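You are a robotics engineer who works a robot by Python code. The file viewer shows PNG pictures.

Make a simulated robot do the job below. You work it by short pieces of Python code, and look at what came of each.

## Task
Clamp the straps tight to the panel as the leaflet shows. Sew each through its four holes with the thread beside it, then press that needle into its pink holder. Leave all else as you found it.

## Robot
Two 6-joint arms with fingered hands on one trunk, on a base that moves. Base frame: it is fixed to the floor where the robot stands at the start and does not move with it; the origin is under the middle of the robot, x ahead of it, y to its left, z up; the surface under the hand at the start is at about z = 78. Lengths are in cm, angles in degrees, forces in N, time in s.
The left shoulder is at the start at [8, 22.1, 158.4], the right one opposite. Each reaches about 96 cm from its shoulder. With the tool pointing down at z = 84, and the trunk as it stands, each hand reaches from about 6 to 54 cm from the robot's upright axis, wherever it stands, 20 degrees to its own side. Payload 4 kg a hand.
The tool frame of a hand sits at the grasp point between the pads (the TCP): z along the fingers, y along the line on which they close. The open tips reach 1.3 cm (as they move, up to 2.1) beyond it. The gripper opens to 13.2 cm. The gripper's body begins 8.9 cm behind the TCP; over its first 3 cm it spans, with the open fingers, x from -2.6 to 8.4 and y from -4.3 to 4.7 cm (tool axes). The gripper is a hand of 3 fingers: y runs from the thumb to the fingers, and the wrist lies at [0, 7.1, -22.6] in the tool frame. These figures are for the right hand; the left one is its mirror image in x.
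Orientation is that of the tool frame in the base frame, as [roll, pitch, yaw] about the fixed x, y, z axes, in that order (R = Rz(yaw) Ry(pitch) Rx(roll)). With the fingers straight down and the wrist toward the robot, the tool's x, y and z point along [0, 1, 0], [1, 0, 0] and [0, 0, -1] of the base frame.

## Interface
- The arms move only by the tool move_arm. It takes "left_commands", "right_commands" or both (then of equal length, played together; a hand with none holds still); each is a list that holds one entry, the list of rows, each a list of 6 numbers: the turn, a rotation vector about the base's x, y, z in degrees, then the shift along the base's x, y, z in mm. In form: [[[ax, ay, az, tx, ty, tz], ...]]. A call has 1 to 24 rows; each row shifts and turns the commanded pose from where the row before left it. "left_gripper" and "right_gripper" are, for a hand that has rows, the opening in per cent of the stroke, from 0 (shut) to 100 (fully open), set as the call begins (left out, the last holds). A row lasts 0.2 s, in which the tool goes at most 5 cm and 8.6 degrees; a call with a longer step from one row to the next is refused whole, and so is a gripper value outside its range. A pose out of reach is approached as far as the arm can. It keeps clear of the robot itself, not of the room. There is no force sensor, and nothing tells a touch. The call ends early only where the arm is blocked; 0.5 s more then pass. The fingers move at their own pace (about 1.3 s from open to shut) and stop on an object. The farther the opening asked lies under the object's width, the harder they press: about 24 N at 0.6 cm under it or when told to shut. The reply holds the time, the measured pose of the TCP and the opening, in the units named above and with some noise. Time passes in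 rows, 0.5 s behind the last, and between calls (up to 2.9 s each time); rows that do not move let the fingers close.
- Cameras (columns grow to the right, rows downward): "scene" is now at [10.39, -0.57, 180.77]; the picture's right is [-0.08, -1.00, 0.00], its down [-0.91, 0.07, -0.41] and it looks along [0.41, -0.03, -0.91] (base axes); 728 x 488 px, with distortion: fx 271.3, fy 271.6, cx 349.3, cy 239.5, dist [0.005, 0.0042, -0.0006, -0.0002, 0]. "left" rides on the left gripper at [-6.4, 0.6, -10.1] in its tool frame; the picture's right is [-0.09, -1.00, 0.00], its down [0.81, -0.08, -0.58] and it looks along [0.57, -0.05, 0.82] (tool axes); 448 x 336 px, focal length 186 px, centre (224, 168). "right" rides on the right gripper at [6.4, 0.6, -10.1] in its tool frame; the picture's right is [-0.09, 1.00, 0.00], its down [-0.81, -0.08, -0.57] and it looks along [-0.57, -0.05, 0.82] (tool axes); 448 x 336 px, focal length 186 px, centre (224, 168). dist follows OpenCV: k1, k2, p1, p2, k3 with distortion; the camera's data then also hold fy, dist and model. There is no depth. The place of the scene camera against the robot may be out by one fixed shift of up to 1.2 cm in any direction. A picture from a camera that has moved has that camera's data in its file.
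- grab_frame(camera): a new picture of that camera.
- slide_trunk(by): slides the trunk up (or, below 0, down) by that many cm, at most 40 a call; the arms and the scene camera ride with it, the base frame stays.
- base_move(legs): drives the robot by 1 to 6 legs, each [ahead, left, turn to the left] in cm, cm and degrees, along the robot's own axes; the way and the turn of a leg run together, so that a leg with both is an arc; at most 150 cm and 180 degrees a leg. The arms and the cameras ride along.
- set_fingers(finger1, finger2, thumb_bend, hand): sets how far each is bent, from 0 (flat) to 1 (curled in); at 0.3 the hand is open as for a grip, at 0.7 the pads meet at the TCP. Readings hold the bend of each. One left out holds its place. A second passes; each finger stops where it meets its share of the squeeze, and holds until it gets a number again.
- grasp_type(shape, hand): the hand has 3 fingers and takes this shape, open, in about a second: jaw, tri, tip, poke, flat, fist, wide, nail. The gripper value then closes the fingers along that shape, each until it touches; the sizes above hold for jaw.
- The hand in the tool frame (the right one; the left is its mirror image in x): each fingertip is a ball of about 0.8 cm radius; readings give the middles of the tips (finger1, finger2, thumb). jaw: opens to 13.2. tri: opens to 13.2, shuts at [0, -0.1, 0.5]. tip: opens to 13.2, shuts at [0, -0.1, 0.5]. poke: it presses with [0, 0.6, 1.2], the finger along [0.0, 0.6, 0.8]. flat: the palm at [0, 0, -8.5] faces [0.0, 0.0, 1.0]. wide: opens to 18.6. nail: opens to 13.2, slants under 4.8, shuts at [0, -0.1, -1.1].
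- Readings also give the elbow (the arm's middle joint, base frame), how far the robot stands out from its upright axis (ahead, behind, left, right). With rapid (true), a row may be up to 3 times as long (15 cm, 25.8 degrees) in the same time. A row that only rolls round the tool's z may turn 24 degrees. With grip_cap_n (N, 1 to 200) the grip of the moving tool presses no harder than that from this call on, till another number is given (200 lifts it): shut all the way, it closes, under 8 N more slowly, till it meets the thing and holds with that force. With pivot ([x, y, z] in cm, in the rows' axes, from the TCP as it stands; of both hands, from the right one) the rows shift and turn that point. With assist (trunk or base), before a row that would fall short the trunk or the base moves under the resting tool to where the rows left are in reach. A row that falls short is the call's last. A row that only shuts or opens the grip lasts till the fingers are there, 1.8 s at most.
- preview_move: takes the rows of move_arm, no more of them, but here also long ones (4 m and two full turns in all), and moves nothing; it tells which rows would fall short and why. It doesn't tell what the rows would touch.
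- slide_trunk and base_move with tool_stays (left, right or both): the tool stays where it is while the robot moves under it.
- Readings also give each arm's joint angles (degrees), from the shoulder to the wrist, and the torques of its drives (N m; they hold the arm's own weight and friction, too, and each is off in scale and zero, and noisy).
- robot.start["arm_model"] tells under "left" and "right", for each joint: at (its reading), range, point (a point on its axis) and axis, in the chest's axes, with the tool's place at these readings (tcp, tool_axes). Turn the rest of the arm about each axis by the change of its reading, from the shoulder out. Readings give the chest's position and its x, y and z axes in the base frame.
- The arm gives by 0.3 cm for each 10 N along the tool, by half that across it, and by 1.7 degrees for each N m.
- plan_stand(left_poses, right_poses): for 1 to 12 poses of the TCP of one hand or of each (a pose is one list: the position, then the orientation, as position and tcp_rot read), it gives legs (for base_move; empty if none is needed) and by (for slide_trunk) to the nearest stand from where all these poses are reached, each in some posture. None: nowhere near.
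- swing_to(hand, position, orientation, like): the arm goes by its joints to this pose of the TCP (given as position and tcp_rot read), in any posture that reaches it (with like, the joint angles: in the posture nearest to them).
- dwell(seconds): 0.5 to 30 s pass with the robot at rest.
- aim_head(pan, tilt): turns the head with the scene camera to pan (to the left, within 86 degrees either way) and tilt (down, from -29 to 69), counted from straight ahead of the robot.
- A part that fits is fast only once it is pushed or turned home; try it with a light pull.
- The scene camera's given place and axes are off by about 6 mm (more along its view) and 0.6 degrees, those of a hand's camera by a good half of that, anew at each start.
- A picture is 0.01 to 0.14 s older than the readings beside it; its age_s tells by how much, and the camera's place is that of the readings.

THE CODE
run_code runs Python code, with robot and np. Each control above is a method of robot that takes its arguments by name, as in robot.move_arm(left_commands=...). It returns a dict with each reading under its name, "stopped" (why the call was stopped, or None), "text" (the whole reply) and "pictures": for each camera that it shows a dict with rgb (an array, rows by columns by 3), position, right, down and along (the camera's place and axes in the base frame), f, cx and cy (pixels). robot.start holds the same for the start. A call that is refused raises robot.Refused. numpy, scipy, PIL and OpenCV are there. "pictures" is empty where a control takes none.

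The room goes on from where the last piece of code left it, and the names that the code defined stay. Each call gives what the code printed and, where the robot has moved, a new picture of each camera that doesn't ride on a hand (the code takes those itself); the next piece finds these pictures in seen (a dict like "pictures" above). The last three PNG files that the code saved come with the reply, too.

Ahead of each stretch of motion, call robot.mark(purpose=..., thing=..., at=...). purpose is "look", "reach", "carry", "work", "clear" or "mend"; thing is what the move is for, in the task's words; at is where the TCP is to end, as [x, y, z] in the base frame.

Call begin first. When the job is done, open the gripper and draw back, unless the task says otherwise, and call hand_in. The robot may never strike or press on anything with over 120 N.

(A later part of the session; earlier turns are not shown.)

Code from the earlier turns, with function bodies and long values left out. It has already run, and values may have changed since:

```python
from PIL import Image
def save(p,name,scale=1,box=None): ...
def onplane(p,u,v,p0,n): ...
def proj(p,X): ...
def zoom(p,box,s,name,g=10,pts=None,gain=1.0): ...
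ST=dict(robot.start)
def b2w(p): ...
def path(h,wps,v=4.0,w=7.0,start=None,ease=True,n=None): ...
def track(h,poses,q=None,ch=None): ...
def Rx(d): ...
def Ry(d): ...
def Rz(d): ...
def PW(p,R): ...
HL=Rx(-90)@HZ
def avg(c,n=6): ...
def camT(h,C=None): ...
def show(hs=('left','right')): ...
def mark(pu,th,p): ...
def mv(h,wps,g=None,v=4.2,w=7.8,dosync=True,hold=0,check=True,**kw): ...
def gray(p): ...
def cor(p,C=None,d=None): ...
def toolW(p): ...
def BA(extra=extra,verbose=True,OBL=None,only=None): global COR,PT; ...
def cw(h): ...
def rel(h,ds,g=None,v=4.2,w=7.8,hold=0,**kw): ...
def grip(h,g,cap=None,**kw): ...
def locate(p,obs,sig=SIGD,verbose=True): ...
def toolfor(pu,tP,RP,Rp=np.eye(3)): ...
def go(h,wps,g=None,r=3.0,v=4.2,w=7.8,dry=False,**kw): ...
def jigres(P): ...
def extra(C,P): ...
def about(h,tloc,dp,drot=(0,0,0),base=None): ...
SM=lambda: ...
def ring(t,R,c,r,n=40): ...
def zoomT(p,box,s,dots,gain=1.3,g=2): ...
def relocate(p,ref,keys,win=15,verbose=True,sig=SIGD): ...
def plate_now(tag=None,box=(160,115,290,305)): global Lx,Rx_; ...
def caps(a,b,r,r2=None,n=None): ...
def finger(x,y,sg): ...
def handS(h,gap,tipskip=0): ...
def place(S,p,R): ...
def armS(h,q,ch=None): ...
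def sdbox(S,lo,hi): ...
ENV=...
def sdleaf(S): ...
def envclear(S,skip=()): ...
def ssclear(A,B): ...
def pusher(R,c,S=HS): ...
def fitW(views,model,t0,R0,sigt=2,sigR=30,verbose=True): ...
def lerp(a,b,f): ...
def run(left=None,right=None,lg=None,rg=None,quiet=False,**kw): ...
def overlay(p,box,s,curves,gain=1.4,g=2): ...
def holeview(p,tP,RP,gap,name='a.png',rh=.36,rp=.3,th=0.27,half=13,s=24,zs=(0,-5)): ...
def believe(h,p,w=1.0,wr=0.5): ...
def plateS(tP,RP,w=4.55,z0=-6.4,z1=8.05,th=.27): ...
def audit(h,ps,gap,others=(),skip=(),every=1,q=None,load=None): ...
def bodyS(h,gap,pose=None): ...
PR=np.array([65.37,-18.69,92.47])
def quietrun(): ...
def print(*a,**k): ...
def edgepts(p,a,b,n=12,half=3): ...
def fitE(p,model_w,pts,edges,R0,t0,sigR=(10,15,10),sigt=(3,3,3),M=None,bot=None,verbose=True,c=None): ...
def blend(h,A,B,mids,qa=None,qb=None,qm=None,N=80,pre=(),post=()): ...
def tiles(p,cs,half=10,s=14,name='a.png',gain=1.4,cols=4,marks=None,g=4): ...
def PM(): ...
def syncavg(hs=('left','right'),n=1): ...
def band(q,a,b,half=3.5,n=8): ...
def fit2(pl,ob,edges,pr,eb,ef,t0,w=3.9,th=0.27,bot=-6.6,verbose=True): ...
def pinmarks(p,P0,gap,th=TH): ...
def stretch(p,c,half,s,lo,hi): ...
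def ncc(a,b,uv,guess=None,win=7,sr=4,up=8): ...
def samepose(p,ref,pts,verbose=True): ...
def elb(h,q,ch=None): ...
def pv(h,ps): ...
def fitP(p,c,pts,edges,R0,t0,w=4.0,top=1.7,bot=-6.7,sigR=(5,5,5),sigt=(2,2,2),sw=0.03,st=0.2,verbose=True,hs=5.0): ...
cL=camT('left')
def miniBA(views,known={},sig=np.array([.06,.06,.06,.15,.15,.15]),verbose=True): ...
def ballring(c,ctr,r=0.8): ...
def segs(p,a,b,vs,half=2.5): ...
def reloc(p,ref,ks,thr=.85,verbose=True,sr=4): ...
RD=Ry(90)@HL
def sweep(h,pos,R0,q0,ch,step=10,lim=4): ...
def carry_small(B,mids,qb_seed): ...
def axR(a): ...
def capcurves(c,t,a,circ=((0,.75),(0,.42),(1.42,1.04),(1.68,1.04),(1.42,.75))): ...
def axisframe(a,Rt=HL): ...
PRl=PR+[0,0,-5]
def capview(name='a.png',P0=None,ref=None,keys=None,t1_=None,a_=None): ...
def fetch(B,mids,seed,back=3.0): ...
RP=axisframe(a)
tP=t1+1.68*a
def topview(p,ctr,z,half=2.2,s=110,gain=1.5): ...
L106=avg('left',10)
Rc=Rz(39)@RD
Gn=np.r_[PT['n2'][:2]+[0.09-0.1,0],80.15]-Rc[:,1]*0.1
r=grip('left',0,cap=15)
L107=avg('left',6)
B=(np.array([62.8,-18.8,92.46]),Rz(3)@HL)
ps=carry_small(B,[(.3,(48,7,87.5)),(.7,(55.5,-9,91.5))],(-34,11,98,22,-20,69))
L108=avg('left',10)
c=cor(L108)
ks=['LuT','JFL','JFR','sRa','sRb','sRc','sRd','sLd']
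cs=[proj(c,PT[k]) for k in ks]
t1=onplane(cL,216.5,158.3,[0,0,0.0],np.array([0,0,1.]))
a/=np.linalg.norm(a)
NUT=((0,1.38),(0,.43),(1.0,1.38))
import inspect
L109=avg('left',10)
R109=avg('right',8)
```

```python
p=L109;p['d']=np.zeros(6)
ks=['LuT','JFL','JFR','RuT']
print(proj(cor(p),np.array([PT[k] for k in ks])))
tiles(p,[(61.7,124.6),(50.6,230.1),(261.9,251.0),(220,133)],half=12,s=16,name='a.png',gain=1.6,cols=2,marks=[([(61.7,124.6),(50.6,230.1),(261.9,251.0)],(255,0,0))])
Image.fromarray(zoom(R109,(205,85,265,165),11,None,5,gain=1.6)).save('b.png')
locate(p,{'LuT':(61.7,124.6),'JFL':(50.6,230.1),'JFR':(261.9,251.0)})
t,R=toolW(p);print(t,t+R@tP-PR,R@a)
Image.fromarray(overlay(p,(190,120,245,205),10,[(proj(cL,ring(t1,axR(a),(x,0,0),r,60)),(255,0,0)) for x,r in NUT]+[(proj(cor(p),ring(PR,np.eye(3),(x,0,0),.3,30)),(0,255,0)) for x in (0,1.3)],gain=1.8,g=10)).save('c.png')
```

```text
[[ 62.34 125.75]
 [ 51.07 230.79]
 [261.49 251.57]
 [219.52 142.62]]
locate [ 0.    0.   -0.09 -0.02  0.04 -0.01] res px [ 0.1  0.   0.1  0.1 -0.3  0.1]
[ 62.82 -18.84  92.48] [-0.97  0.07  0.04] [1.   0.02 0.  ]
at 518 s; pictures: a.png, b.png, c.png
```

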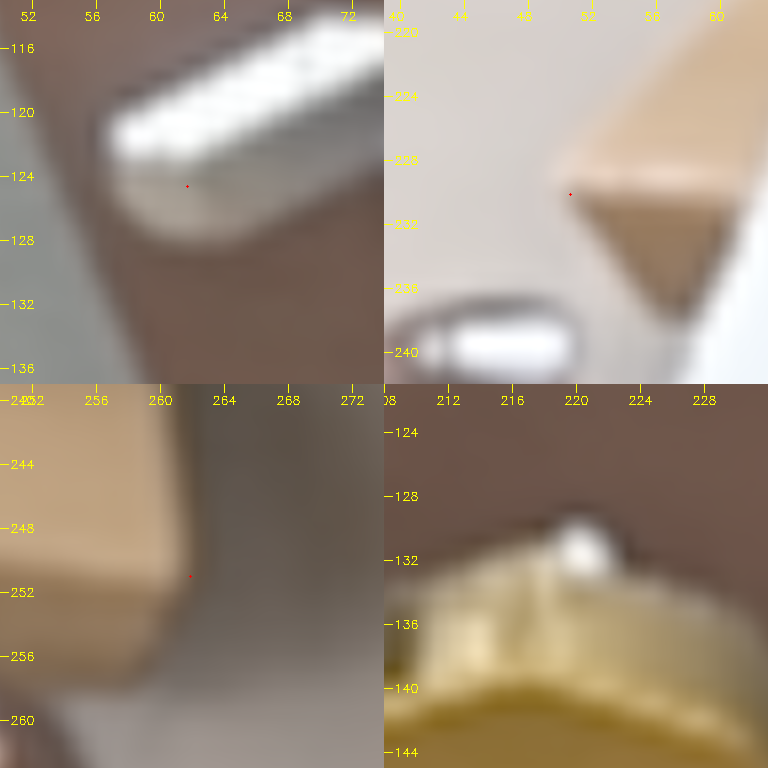

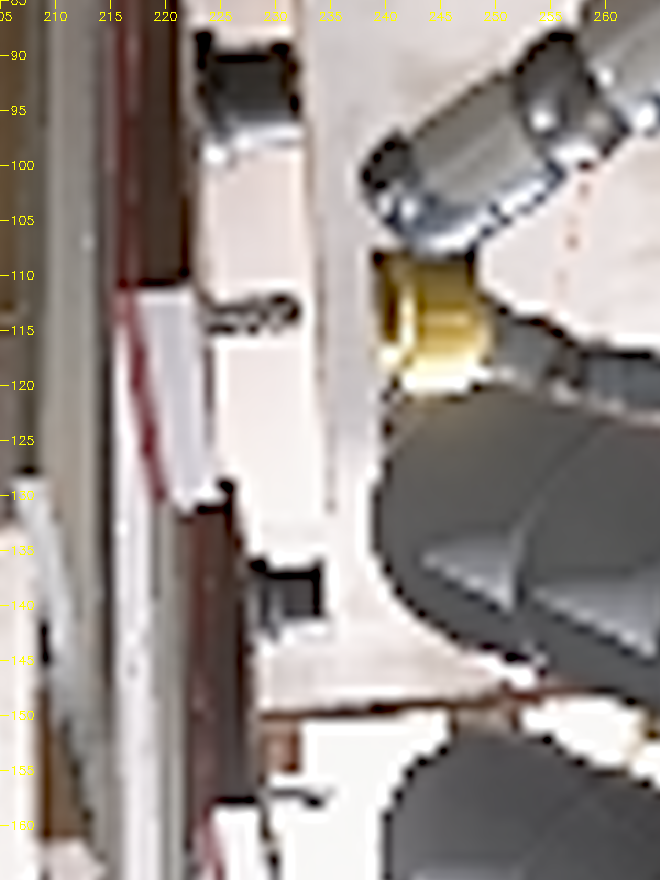

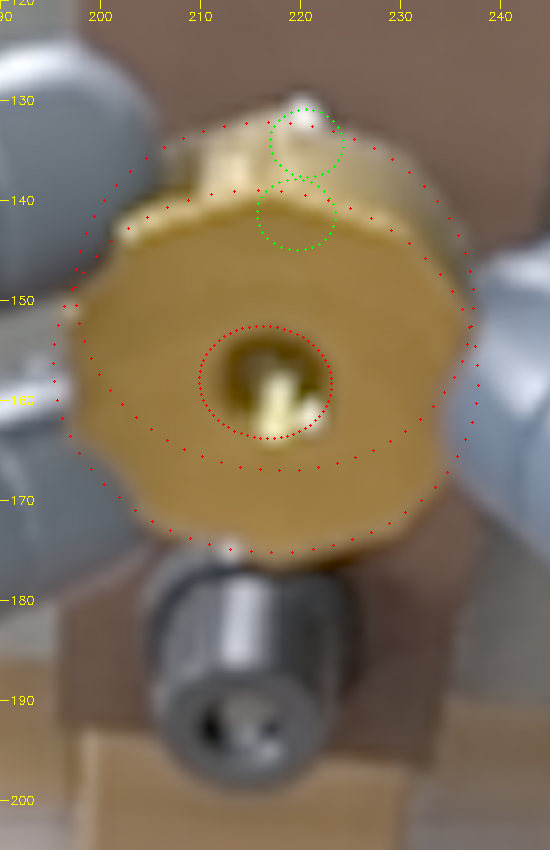

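```python
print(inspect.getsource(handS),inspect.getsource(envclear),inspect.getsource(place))
def cylclear(S,c,r,x0,x1):
    rad=np.hypot(S[:,1]-c[1],S[:,2]-c[2])-r;ax=np.maximum(x0-S[:,0],S[:,0]-x1)
    d=np.where((rad>0)&(ax>0),np.hypot(rad,ax),np.maximum(rad,ax));return (d-S[:,3]).min()
H=handS('left',1.93)
for th in range(-20,320,20):
    pp,RR=toolfor([66.7,PR[1],PR[2]],tP,RP,Rx(th));S=place(H,pp,RR)
    print(th,pp.round(2),round(cylclear(S,PRl,.8,65.0,66.7),2),round(cylclear(S,PRl,1.04,66.4,66.7),2),envclear(S,('capR','pinRl','pinRu','stackR')))
```

```text
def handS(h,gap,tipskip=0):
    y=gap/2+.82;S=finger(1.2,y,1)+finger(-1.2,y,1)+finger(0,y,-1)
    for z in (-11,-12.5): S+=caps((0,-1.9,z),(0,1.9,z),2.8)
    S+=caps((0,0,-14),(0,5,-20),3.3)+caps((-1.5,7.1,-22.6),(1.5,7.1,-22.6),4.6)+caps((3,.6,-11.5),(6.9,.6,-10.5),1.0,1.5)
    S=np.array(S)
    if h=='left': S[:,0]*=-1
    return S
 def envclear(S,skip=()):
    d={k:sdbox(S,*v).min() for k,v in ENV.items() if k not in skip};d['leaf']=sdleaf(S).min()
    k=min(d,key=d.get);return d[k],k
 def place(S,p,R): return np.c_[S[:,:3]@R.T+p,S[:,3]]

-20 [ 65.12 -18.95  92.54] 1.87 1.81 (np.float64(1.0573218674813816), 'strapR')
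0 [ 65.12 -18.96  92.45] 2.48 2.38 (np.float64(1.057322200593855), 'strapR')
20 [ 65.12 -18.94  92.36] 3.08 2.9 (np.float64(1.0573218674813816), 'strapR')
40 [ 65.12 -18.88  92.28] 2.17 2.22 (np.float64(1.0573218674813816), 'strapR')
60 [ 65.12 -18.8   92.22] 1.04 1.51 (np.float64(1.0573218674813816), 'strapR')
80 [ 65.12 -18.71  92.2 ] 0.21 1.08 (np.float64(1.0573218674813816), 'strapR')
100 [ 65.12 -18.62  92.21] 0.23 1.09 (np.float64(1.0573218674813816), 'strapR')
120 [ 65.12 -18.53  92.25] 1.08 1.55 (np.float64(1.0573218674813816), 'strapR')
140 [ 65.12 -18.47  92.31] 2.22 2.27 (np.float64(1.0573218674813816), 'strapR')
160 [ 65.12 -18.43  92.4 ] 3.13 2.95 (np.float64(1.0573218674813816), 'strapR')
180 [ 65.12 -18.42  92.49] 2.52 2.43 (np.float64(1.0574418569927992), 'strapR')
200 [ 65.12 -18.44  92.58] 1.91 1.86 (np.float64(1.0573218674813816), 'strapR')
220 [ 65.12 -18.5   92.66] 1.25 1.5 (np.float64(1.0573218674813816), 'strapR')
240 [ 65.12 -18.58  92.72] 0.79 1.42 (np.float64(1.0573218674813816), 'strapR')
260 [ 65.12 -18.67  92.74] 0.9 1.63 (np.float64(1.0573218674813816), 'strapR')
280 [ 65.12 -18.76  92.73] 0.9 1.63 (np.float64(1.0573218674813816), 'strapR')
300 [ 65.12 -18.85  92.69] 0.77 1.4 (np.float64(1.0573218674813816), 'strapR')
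at 518 s; pictures: none, as the robot has not moved
```

```python
believe('left',L109)
def nutpose(P0,dx,th): return toolfor(P0+[dx,0,0],tP,RP,Rx(th))
A=nutpose(PR,-0.3,-14);B=nutpose(PR,0.2,-15)
ps=path('left',[PW(*A)],v=.5,w=7)+path('left',[PW(*B)],v=.25,start=PW(*A));ps+=[ps[-1]]
print(track('left',ps))
mark('carry','right thumb nut',B[0])
run(left=ps)
R110=avg('right',10);L110=avg('left',8)
Image.fromarray(np.hstack([zoom(x,(210,85,260,135),11,None,5,gain=1.6) for x in (R109,R110)])).save('b.png')
p=L110;reloc(p,L109,['LuT','JFL','JFR'],thr=.6);t,R=toolW(p);print(t,t+R@tP-PR,R@a)
def nutov(p,name,P0): Image.fromarray(overlay(p,(180,110,260,205),9,[(proj(cL,ring(t1,axR(a),(x,0,0),r,60)),(255,0,0)) for x,r in NUT]+[(proj(cor(p),ring(P0,np.eye(3),(x,0,0),.3,30)),(0,255,0)) for x in (0,1.3)],gain=1.8,g=10)).save(name)
nutov(p,'c.png',PR);print(ST['left_fingertips'],ST['left_joint torques'] if 'left_joint torques' in ST else list(ST))
```

```text
(array([[-36.54,   9.78,  99.27,   3.62, -17.72,  88.46],
       [-36.71,  10.1 ,  98.14,   0.87, -14.15,  94.87],
       [-36.93,  10.48,  96.96,  -4.96, -10.73, 104.33],
       [-37.05,  10.68,  96.37,  -9.86,  -9.13, 111.05],
       [-36.99,  10.79,  96.21,  -9.82,  -8.97, 111.15],
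       [-36.87,  10.99,  95.9 ,  -9.66,  -8.67, 111.28],
       [-36.75,  11.19,  95.59,  -9.48,  -8.36, 111.4 ],
       [-36.7 ,  11.29,  95.43,  -9.4 ,  -8.2 , 111.46],
       [-36.7 ,  11.29,  95.43,  -9.4 ,  -8.2 , 111.46]]), array([0.  , 0.01, 0.  , 0.  , 0.  , 0.  , 0.  , 0.  , 0.  ]))
t 520.4
left W [ 63.93 -18.93  92.54] err [-0.06  0.03  0.02] rot err [ 0.15  0.11 -0.05] gap 1.93 q [-37.   10.6  96.6 -10.7  -8.6 112.5]
[0.89 0.44 0.96]
locate [-0.04  0.02 -0.06  0.11  0.1  -0.09] res px [ 0.1 -0.  -0.4  0.4]
[ 63.91 -18.89  92.47] [ 0.12  0.06 -0.05] [ 1.    0.05 -0.02]
[[-1.14, 1.84, 0.47], [1.19, 1.64, 0.4], [0.01, -1.72, 0.47]] [-0.51, 11.98, -0.57, 9.87, -0.01, 1.24, -0.31]
at 521 s; pictures: scene, b.png, c.png
```

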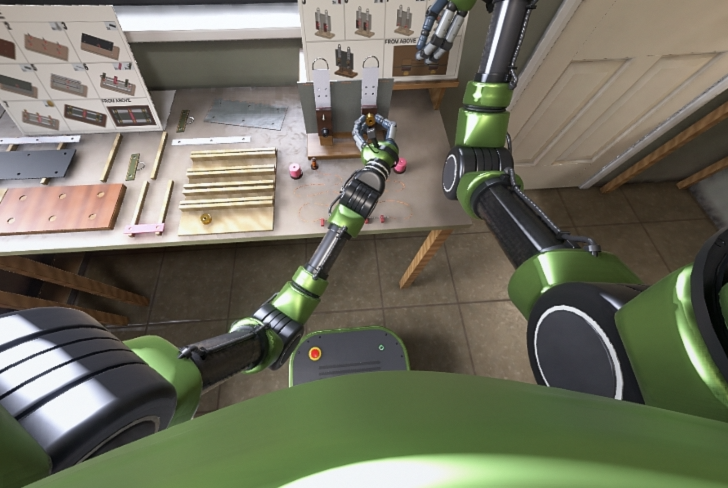

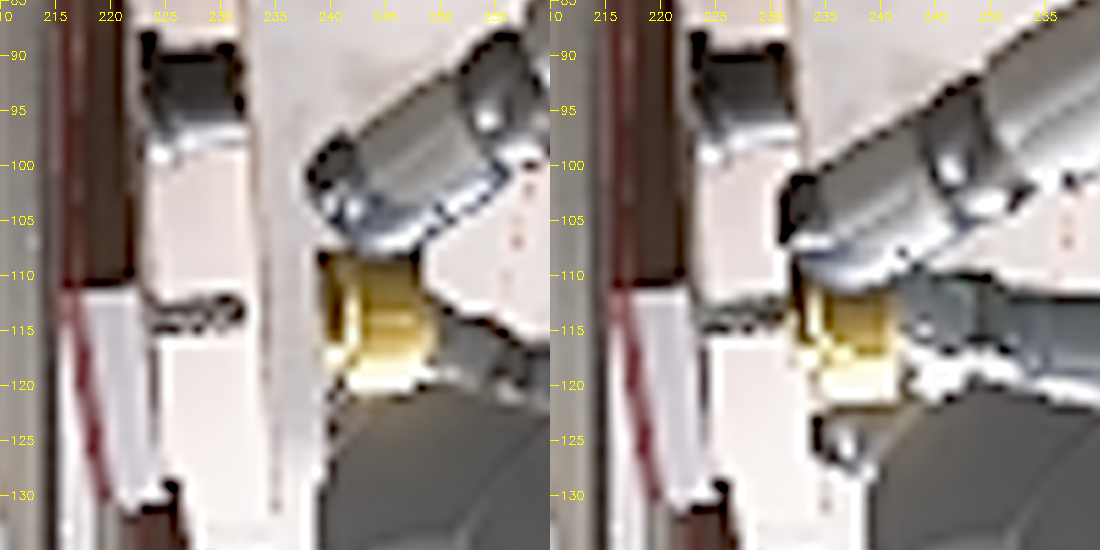

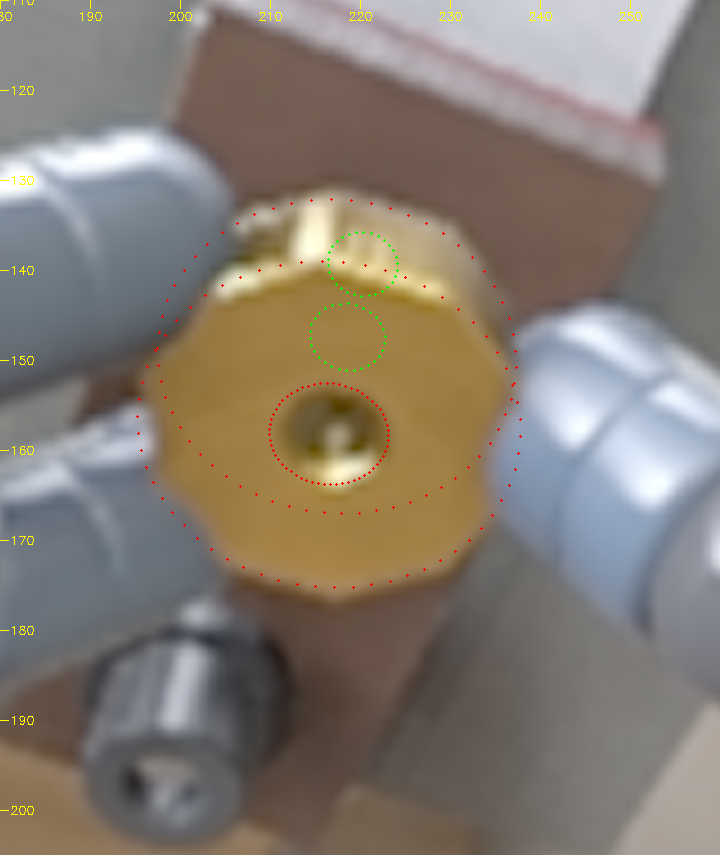

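```python
RP=axisframe(a);tP=t1+1.6*a;print(RP,tP)
def screw(P0,x0,x1,th0,th1,w=8,start=None):
    n=int(np.ceil(abs(th1-th0)/w))+1;wt=np.ones(n);wt[0]=wt[-1]=.5;s=np.cumsum(wt)/wt.sum()
    return [PW(*nutpose(P0,x0+f*(x1-x0),th0+f*(th1-th0))) for f in s]
ps=screw(PR,0.25,0.45,-15,105,w=7.6)
Q,E=track('left',ps);print(Q[::2].round(0),E.max())
mark('work','right thumb nut',b2w(ps[-1][0]))
run(left=ps+[ps[-1]])
R111=avg('right',10);L111=avg('left',8)
Image.fromarray(np.hstack([zoom(x,(210,85,260,135),11,None,5,gain=1.6) for x in (R110,R111)])).save('b.png')
p=L111;t,R=toolW(p);print(t,t+R@tP-PR,R@a)
nutov(p,'c.png',PR);print(ST['left_fingertips'],ST['left_joint torques'])
```

```text
[[ 0.    0.   -1.  ]
 [-0.03  1.    0.  ]
 [ 1.    0.03  0.  ]] [-0.06  0.14  1.6 ]
[[-35.  11.  96.  19. -11.  81.]
 [-35.  11.  99.  11. -22.  77.]
 [-35.  12. 100.   4. -34.  71.]
 [-36.  13. 101.  -2. -44.  65.]
 [-37.  15. 101.  -9. -54.  58.]
 [-38.  16. 100. -17. -63.  51.]
 [-40.  18.  99. -25. -70.  43.]
 [-41.  20.  97. -34. -76.  35.]
 [-42.  21.  95. -41. -80.  28.]] 0.0036927655501712417
t 524.6
left W [ 64.12 -18.62  92.27] err [-0.11 -0.04 -0.03] rot err [-0.2   0.02 -0.08] gap 1.96 q [-42.6  19.9  96.2 -40.5 -80.2  28.1]
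[ 64.12 -18.6   92.3 ] [ 0.35 -0.01 -0.01] [ 1. -0.  0.]
[[-1.2, 1.66, 0.46], [1.23, 1.5, 0.38], [0.04, -1.77, 0.44]] [-0.78, 13.57, -0.8, 8.84, -0.44, 0.83, -0.06]
at 525 s; pictures: scene, b.png, c.png
```

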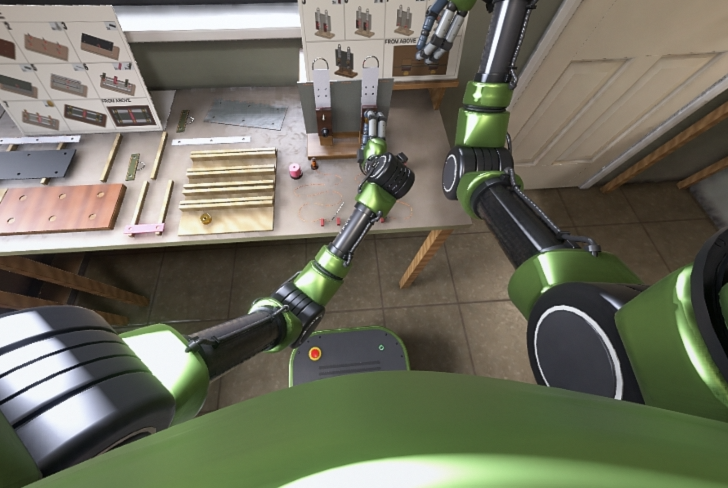

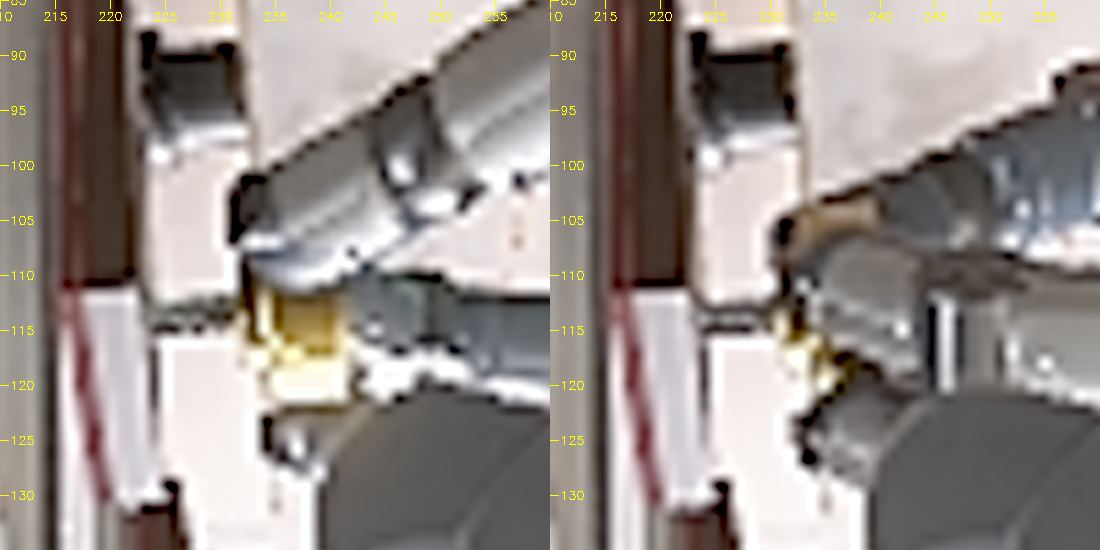

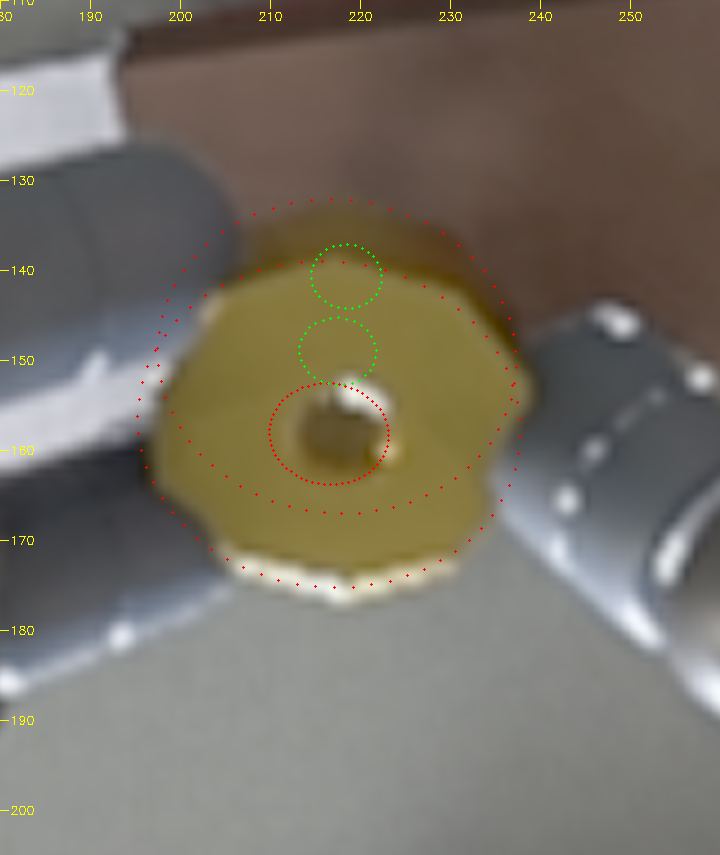

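```python
t1=np.array([-0.06,0.12,0.0]);tP=t1+1.6*a
ps=screw(PR,0.45,0.78,105,295,w=8.2)
Q,E=track('left',ps);print(Q[::3].round(0),E.max(),len(ps))
mark('work','right thumb nut',b2w(ps[-1][0]))
run(left=ps)
R112=avg('right',10);L112=avg('left',8)
Image.fromarray(np.hstack([zoom(x,(210,85,260,135),11,None,5,gain=1.6) for x in (R110,R112)])).save('b.png')
p=L112;t,R=toolW(p);print(t,t+R@tP-PR,R@a)
nutov(p,'c.png',PR);print(ST['left_fingertips'],ST['left_joint torques'])
```

```text
[[ -43.   21.   94.  -43.  -81.   26.]
 [ -45.   23.   89.  -58.  -85.   13.]
 [ -46.   24.   84.  -73.  -86.   -1.]
 [ -46.   24.   80.  -89.  -84.  -14.]
 [ -46.   23.   77. -103.  -79.  -27.]
 [ -44.   21.   77. -116.  -70.  -39.]
 [ -43.   18.   78. -129.  -59.  -51.]
 [ -40.   16.   81. -140.  -45.  -61.]
 [ -38.   14.   85. -148.  -31.  -69.]] 0.00026740451316200226 25
t 530.8
left W [ 64.65 -18.68  92.62] err [0.09 0.11 0.07] rot err [-0.15 -0.12 -0.12] gap 1.95 q [ -38.5   12.9   86.1 -148.1  -31.1  -69.9]
[ 64.65 -18.67  92.62] [0.88 0.12 0.07] [ 1. -0.  0.]
[[-1.22, 1.66, 0.35], [1.23, 1.5, 0.38], [0.04, -1.77, 0.44]] [-0.45, 12.04, -1.11, 9.73, -0.33, -0.58, -0.23]
at 531 s; pictures: scene, b.png, c.png
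```

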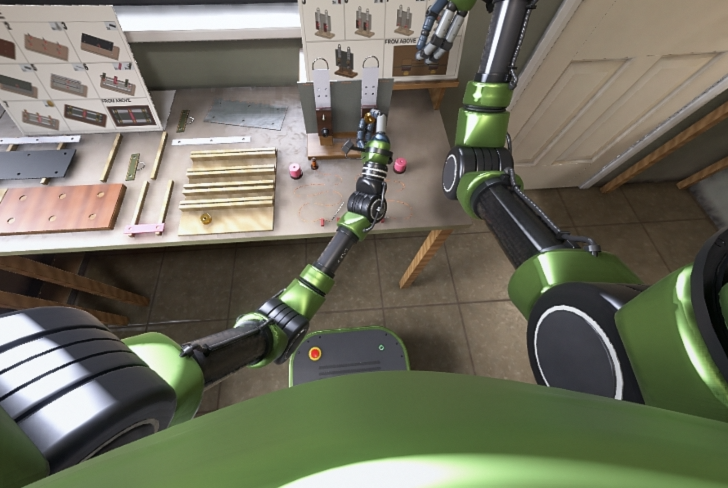

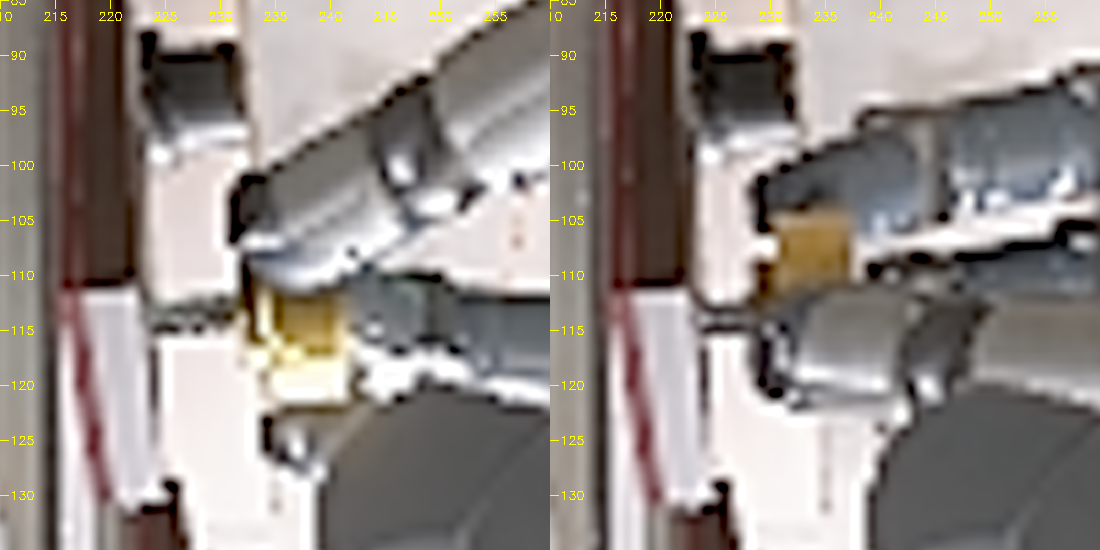

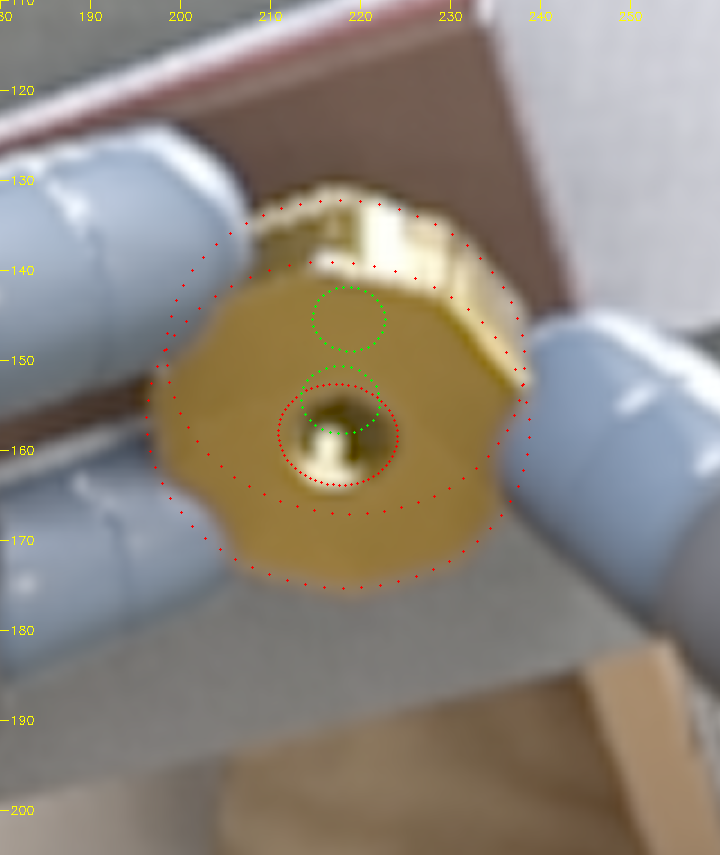

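```python
mark('work','right thumb nut',cw('left')[0]+[-.3,0,0])
rel('left',[(-.3,0,0)],hold=1)
R113=avg('right',10);L113=avg('left',8)
Image.fromarray(np.hstack([zoom(x,(210,85,260,135),11,None,5,gain=1.6) for x in (R112,R113)])).save('b.png')
print(ncc(R112,R113,[(234,108),(245,117),(227,93)],win=4,sr=3))
p=L113;t,R=toolW(p);print(t,t+R@tP-PR,R@a)
nutov(p,'c.png',PR);print(ST['left_fingertips'],ST['left_joint torques'])
```

```text
t 531.7
left W [ 64.08 -18.68  92.47] err [-0.17  0.11 -0.08] rot err [-0.28  0.01 -0.12] gap 1.95 q [ -38.8   12.5   86.6 -147.6  -31.1  -70.4]
[[236.   107.12   0.84]
 [247.25 116.5    0.87]
 [226.88  93.     0.98]]
[ 64.08 -18.7   92.46] [ 0.31  0.09 -0.09] [ 1. -0. -0.]
[[-1.22, 1.66, 0.35], [1.23, 1.5, 0.38], [0.04, -1.77, 0.44]] [-1.57, 12.07, -0.38, 9.81, -0.14, -0.76, -0.21]
at 532 s; pictures: scene, b.png, c.png
```

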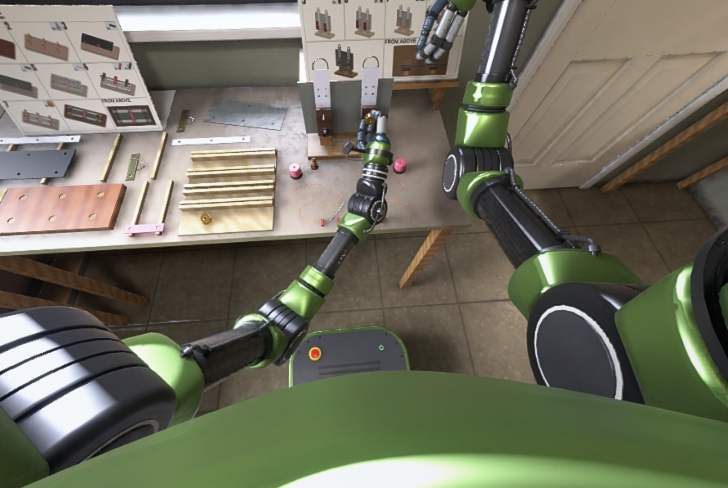

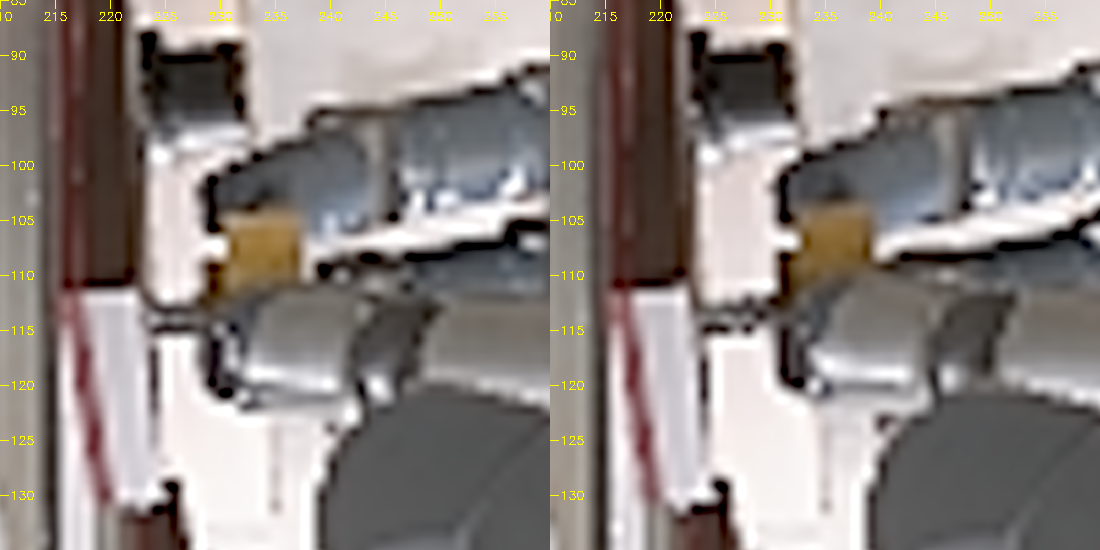

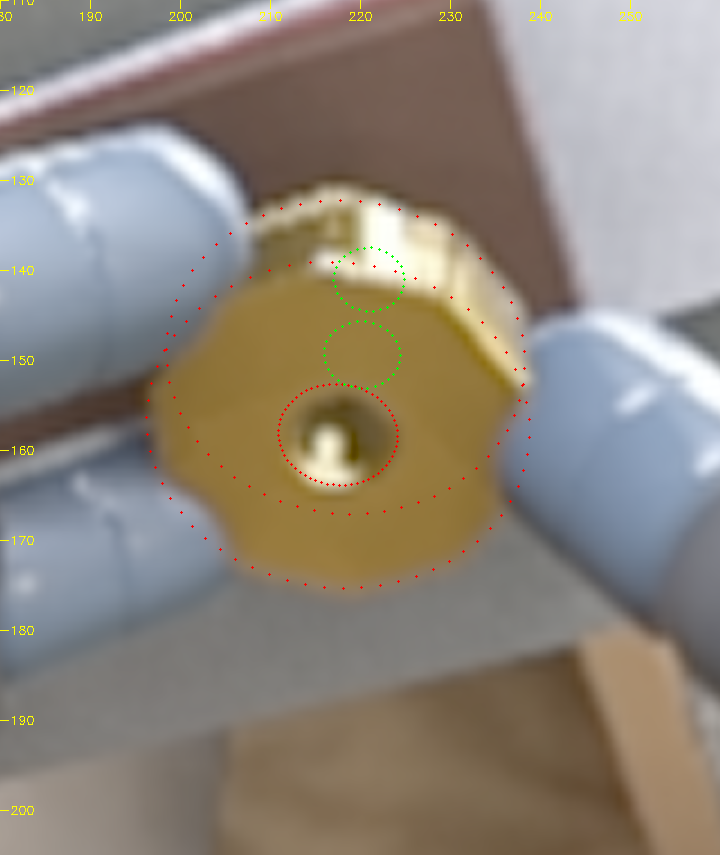

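```python
ps=screw(PR,0.5,1.05,295,-12,w=17)
Q,E=track('left',ps);print(Q[::2].round(0),E.max(),len(ps))
mark('work','right thumb nut',b2w(ps[-1][0]))
run(left=ps+[ps[-1]],rapid=True)
R114=avg('right',10);L114=avg('left',8)
Image.fromarray(np.hstack([zoom(x,(210,85,260,135),11,None,5,gain=1.6) for x in (R110,R114)])).save('b.png')
print(ncc(R110,R114,[(238,117),(245,100),(227,93)],[(233,117),(240,100),(227,93)],win=4,sr=3))
p=L114;reloc(p,L110,['LuT','JFL','JFR'],thr=.6);t,R=toolW(p);print(t,t+R@tP-PR,R@a)
nutov(p,'c.png',PR);print(ST['left_fingertips'],ST['left_joint torques'])
```

```text
[[ -39.   14.   84. -145.  -37.  -67.]
 [ -42.   18.   79. -130.  -57.  -52.]
 [ -45.   21.   77. -113.  -72.  -36.]
 [ -46.   23.   79.  -95.  -82.  -19.]
 [ -46.   24.   84.  -74.  -86.   -1.]
 [ -44.   23.   90.  -53.  -84.   17.]
 [ -41.   20.   96.  -33.  -76.   35.]
 [ -38.   17.  100.  -15.  -61.   52.]
 [ -35.   13.  100.    1.  -40.   66.]
 [ -34.   12.   96.   17.  -16.   77.]] 0.006726976629859456 20
t 536.5
left W [ 64.83 -18.72  92.47] err [0.   0.1  0.04] rot err [-0.12  0.19 -0.18] gap 1.97 q [-34.6  10.8  96.2  23.8 -10.   76.6]
[[232.88 117.5    0.85]
 [239.75 100.5    0.91]
 [227.    93.     0.98]]
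[0.99 0.99 0.95]
locate [-0.02  0.03 -0.07 -0.25 -0.21 -0.41] res px [-0.5 -0.   1.  -0.1 -0.3  0.5]
[ 64.81 -18.69  92.41] [ 1.04  0.12 -0.03] [ 1.   -0.01  0.  ]
[[-1.22, 1.66, 0.35], [1.23, 1.5, 0.38], [0.04, -1.77, 0.44]] [-0.25, 12.05, -0.52, 9.94, 0.12, 1.17, -0.38]
at 537 s; pictures: scene, b.png, c.png
```

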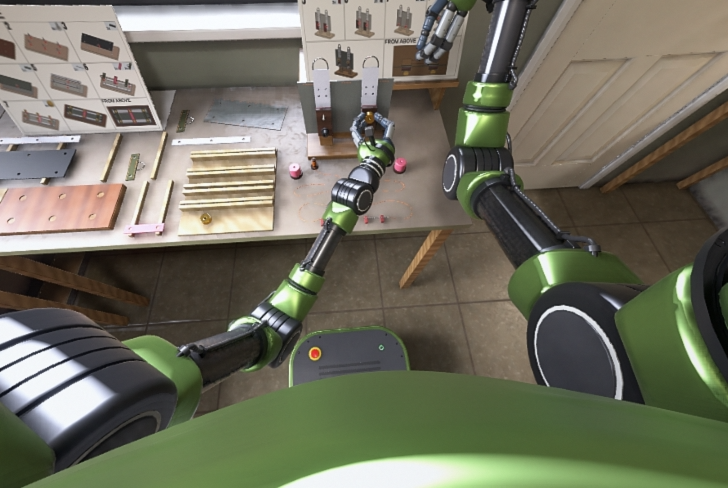

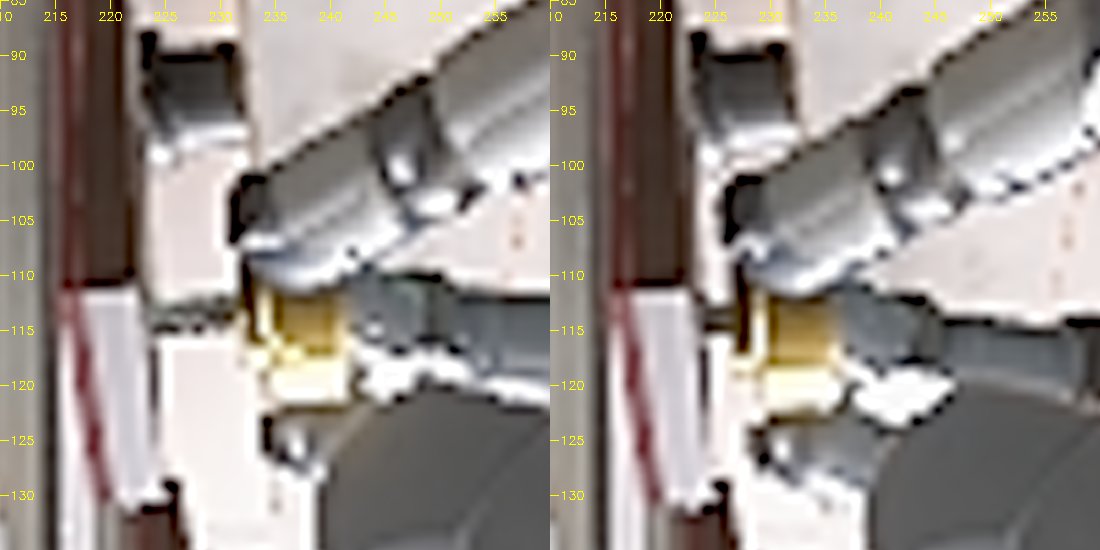

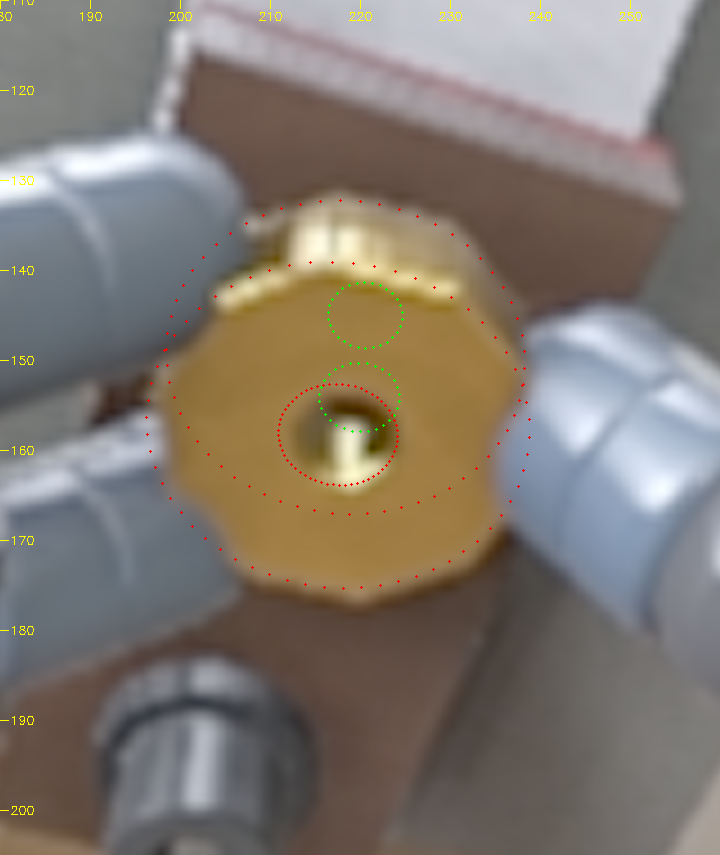

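```python
mark('work','right thumb nut',cw('left')[0]+[.4,0,0])
rel('left',[(.4,0,0)],v=.2,hold=1)
R115=avg('right',10);L115=avg('left',8)
Image.fromarray(np.hstack([zoom(x,(210,85,260,135),11,None,5,gain=1.6) for x in (R114,R115)])).save('b.png')
print(ncc(R114,R115,[(233,117),(240,100),(227,93),(219,120)],[(231,117),(238,100),(227,93),(219,120)],win=4,sr=3))
p=L115;reloc(p,L114,['LuT','JFL','JFR'],thr=.6);t,R=toolW(p);print(t,t+R@tP-PR,R@a)
nutov(p,'c.png',PR);print(ST['left_fingertips'],ST['left_joint torques'])
```

```text
t 537.7
left W [ 65.08 -18.77  92.41] err [-0.15  0.05 -0.03] rot err [-0.1   0.08 -0.25] gap 1.99 q [-34.4  11.2  95.6  25.5 -10.   74.8]
[[231.75 116.75   0.92]
 [238.12  99.75   0.94]
 [227.    93.     0.97]
 [218.88 120.88   0.96]]
[1. 1. 1.]
locate [-0.01  0.04 -0.01 -0.2  -0.33 -0.46] res px [-0.5  0.1  0.8 -0.5  0.   0.4]
[ 65.08 -18.73  92.41] [ 1.31  0.07 -0.02] [ 1.   -0.01  0.  ]
[[-1.22, 1.66, 0.35], [1.23, 1.5, 0.38], [0.04, -1.77, 0.44]] [0.31, 12.59, -0.54, 9.48, 0.18, 1.13, -0.28]
at 538 s; pictures: scene, b.png, c.png
```

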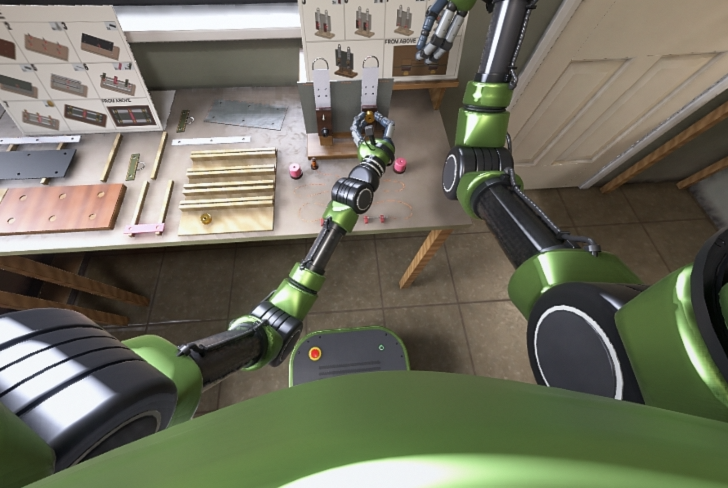

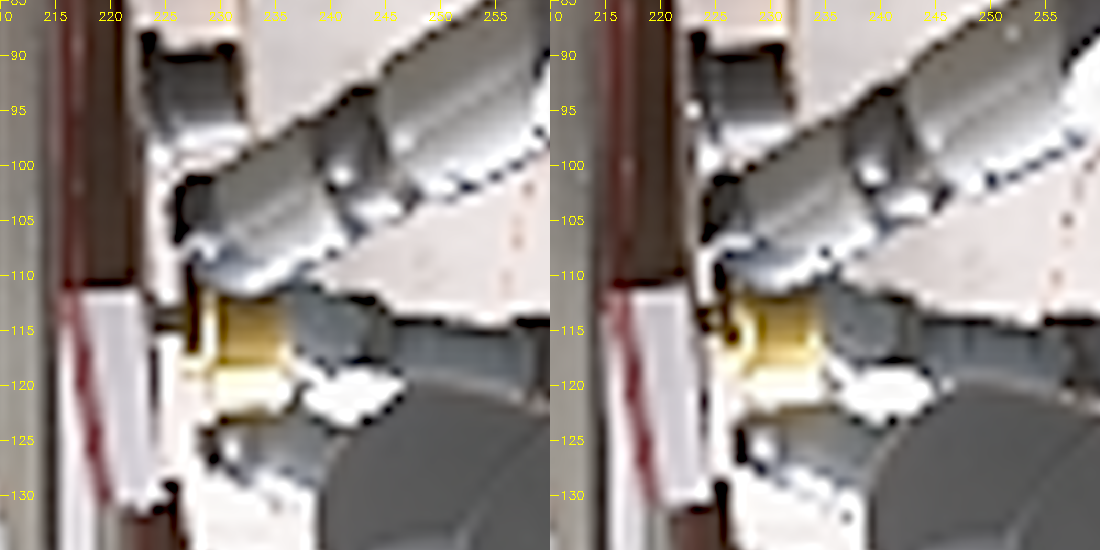

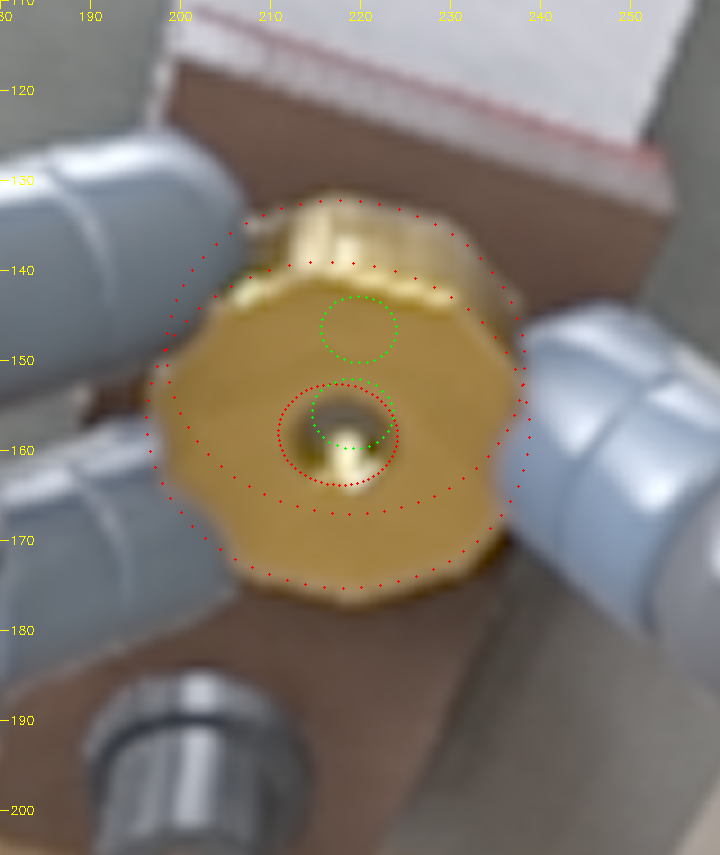

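```python
t1=np.array([-0.06,0.08,0.0]);tP=t1+1.6*a
ps=screw(PR,1.47,1.55,-12,120,w=8.2)
Q,E=track('left',ps);print(Q[::3].round(0),E.max(),len(ps))
mark('work','right thumb nut',b2w(ps[-1][0]))
run(left=ps)
R116=avg('right',10);L116=avg('left',8)
Image.fromarray(np.hstack([zoom(x,(210,85,260,135),11,None,5,gain=1.6) for x in (R115,R116)])).save('b.png')
print(ncc(R115,R116,[(227,93),(219,120)],win=4,sr=3))
p=L116;t,R=toolW(p);print(t,t+R@tP-PR,R@a)
nutov(p,'c.png',PR);print(ST['left_fingertips'],ST['left_joint torques'])
```

```text
[[-34.  12.  95.  22. -13.  76.]
 [-34.  13.  98.   8. -31.  71.]
 [-35.  15.  99.  -3. -47.  62.]
 [-37.  17.  99. -15. -61.  51.]
 [-40.  20.  96. -28. -72.  39.]
 [-42.  22.  92. -42. -80.  26.]] 0.003626395674985655 18
t 542.0
left W [ 65.14 -18.49  92.47] err [-0.18  0.11  0.04] rot err [-0.24  0.28  0.39] gap 1.89 q [-43.1  22.4  91.6 -49.5 -83.1  19.6]
[[227.    93.     0.99]
 [219.12 120.12   0.96]]
[ 65.14 -18.49  92.47] [1.37 0.12 0.03] [ 1.    0.01 -0.01]
[[-1.19, 1.58, 0.41], [1.23, 1.5, 0.38], [0.04, -1.77, 0.44]] [-0.48, 17.72, -0.83, 9.12, -0.8, 1.35, -0.07]
at 542 s; pictures: scene, b.png, c.png
```

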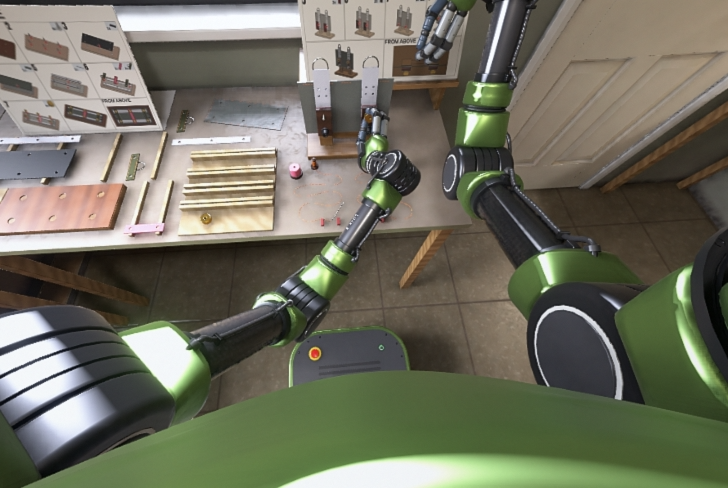

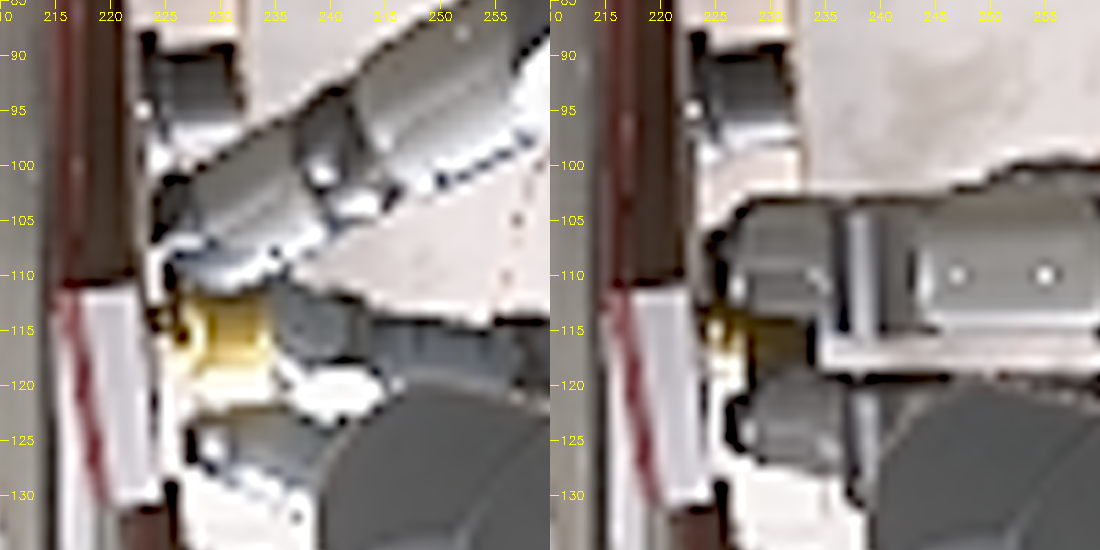

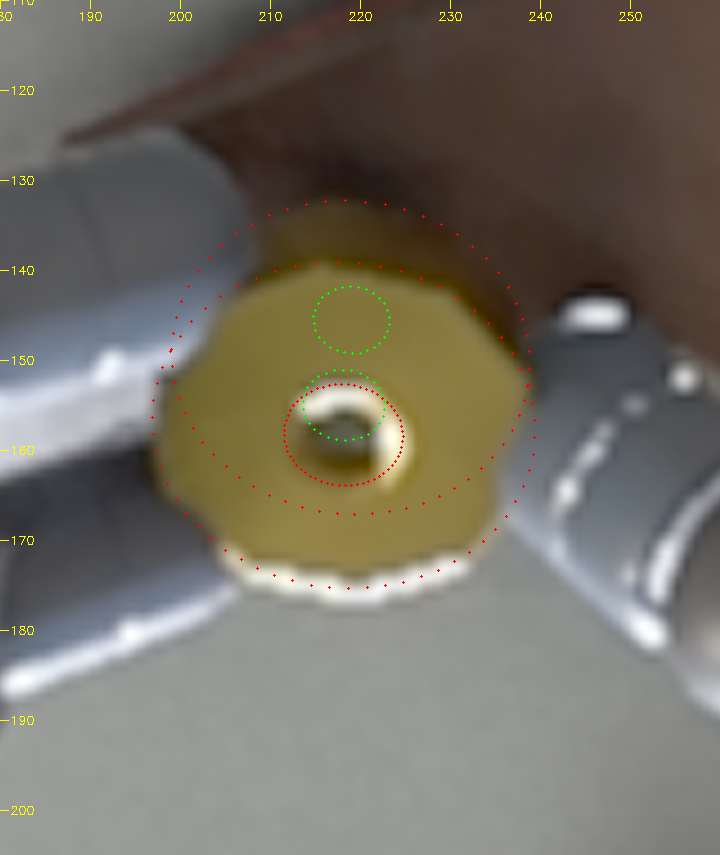

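```python
ps=screw(PR,1.53,1.58,120,292,w=8.2)
mark('work','right thumb nut',b2w(ps[-1][0]))
run(left=ps)
R117=avg('right',10);L117=avg('left',8)
Image.fromarray(np.hstack([zoom(x,(210,85,260,135),11,None,5,gain=1.6) for x in (R112,R117)])).save('b.png')
print(ncc(R112,R117,[(227,93),(219,120),(234,108),(245,117)],[(227,93),(219,120),(230,108),(241,117)],win=4,sr=3))
p=L117;t,R=toolW(p);print(t,t+R@tP-PR,R@a)
nutov(p,'c.png',PR);print(ST['left_fingertips'],ST['left_joint torques'])
```

```text
t 547.2
left W [ 65.09 -18.71  92.71] err [-0.26  0.06  0.19] rot err [0.03 0.19 0.28] gap 1.86 q [ -38.5   14.1   84.3 -146.8  -33.2  -68.7]
[[226.88  93.     0.96]
 [219.   121.     1.  ]
 [230.   108.12   0.9 ]
 [240.25 118.25   0.91]]
[ 65.09 -18.72  92.71] [1.31 0.07 0.18] [ 1.  0. -0.]
[[-1.23, 1.72, 0.53], [1.23, 1.5, 0.38], [-0.06, -1.75, 0.4]] [0.46, 12.59, -1.12, 9.42, -0.14, -0.55, -0.29]
at 547 s; pictures: scene, b.png, c.png
```

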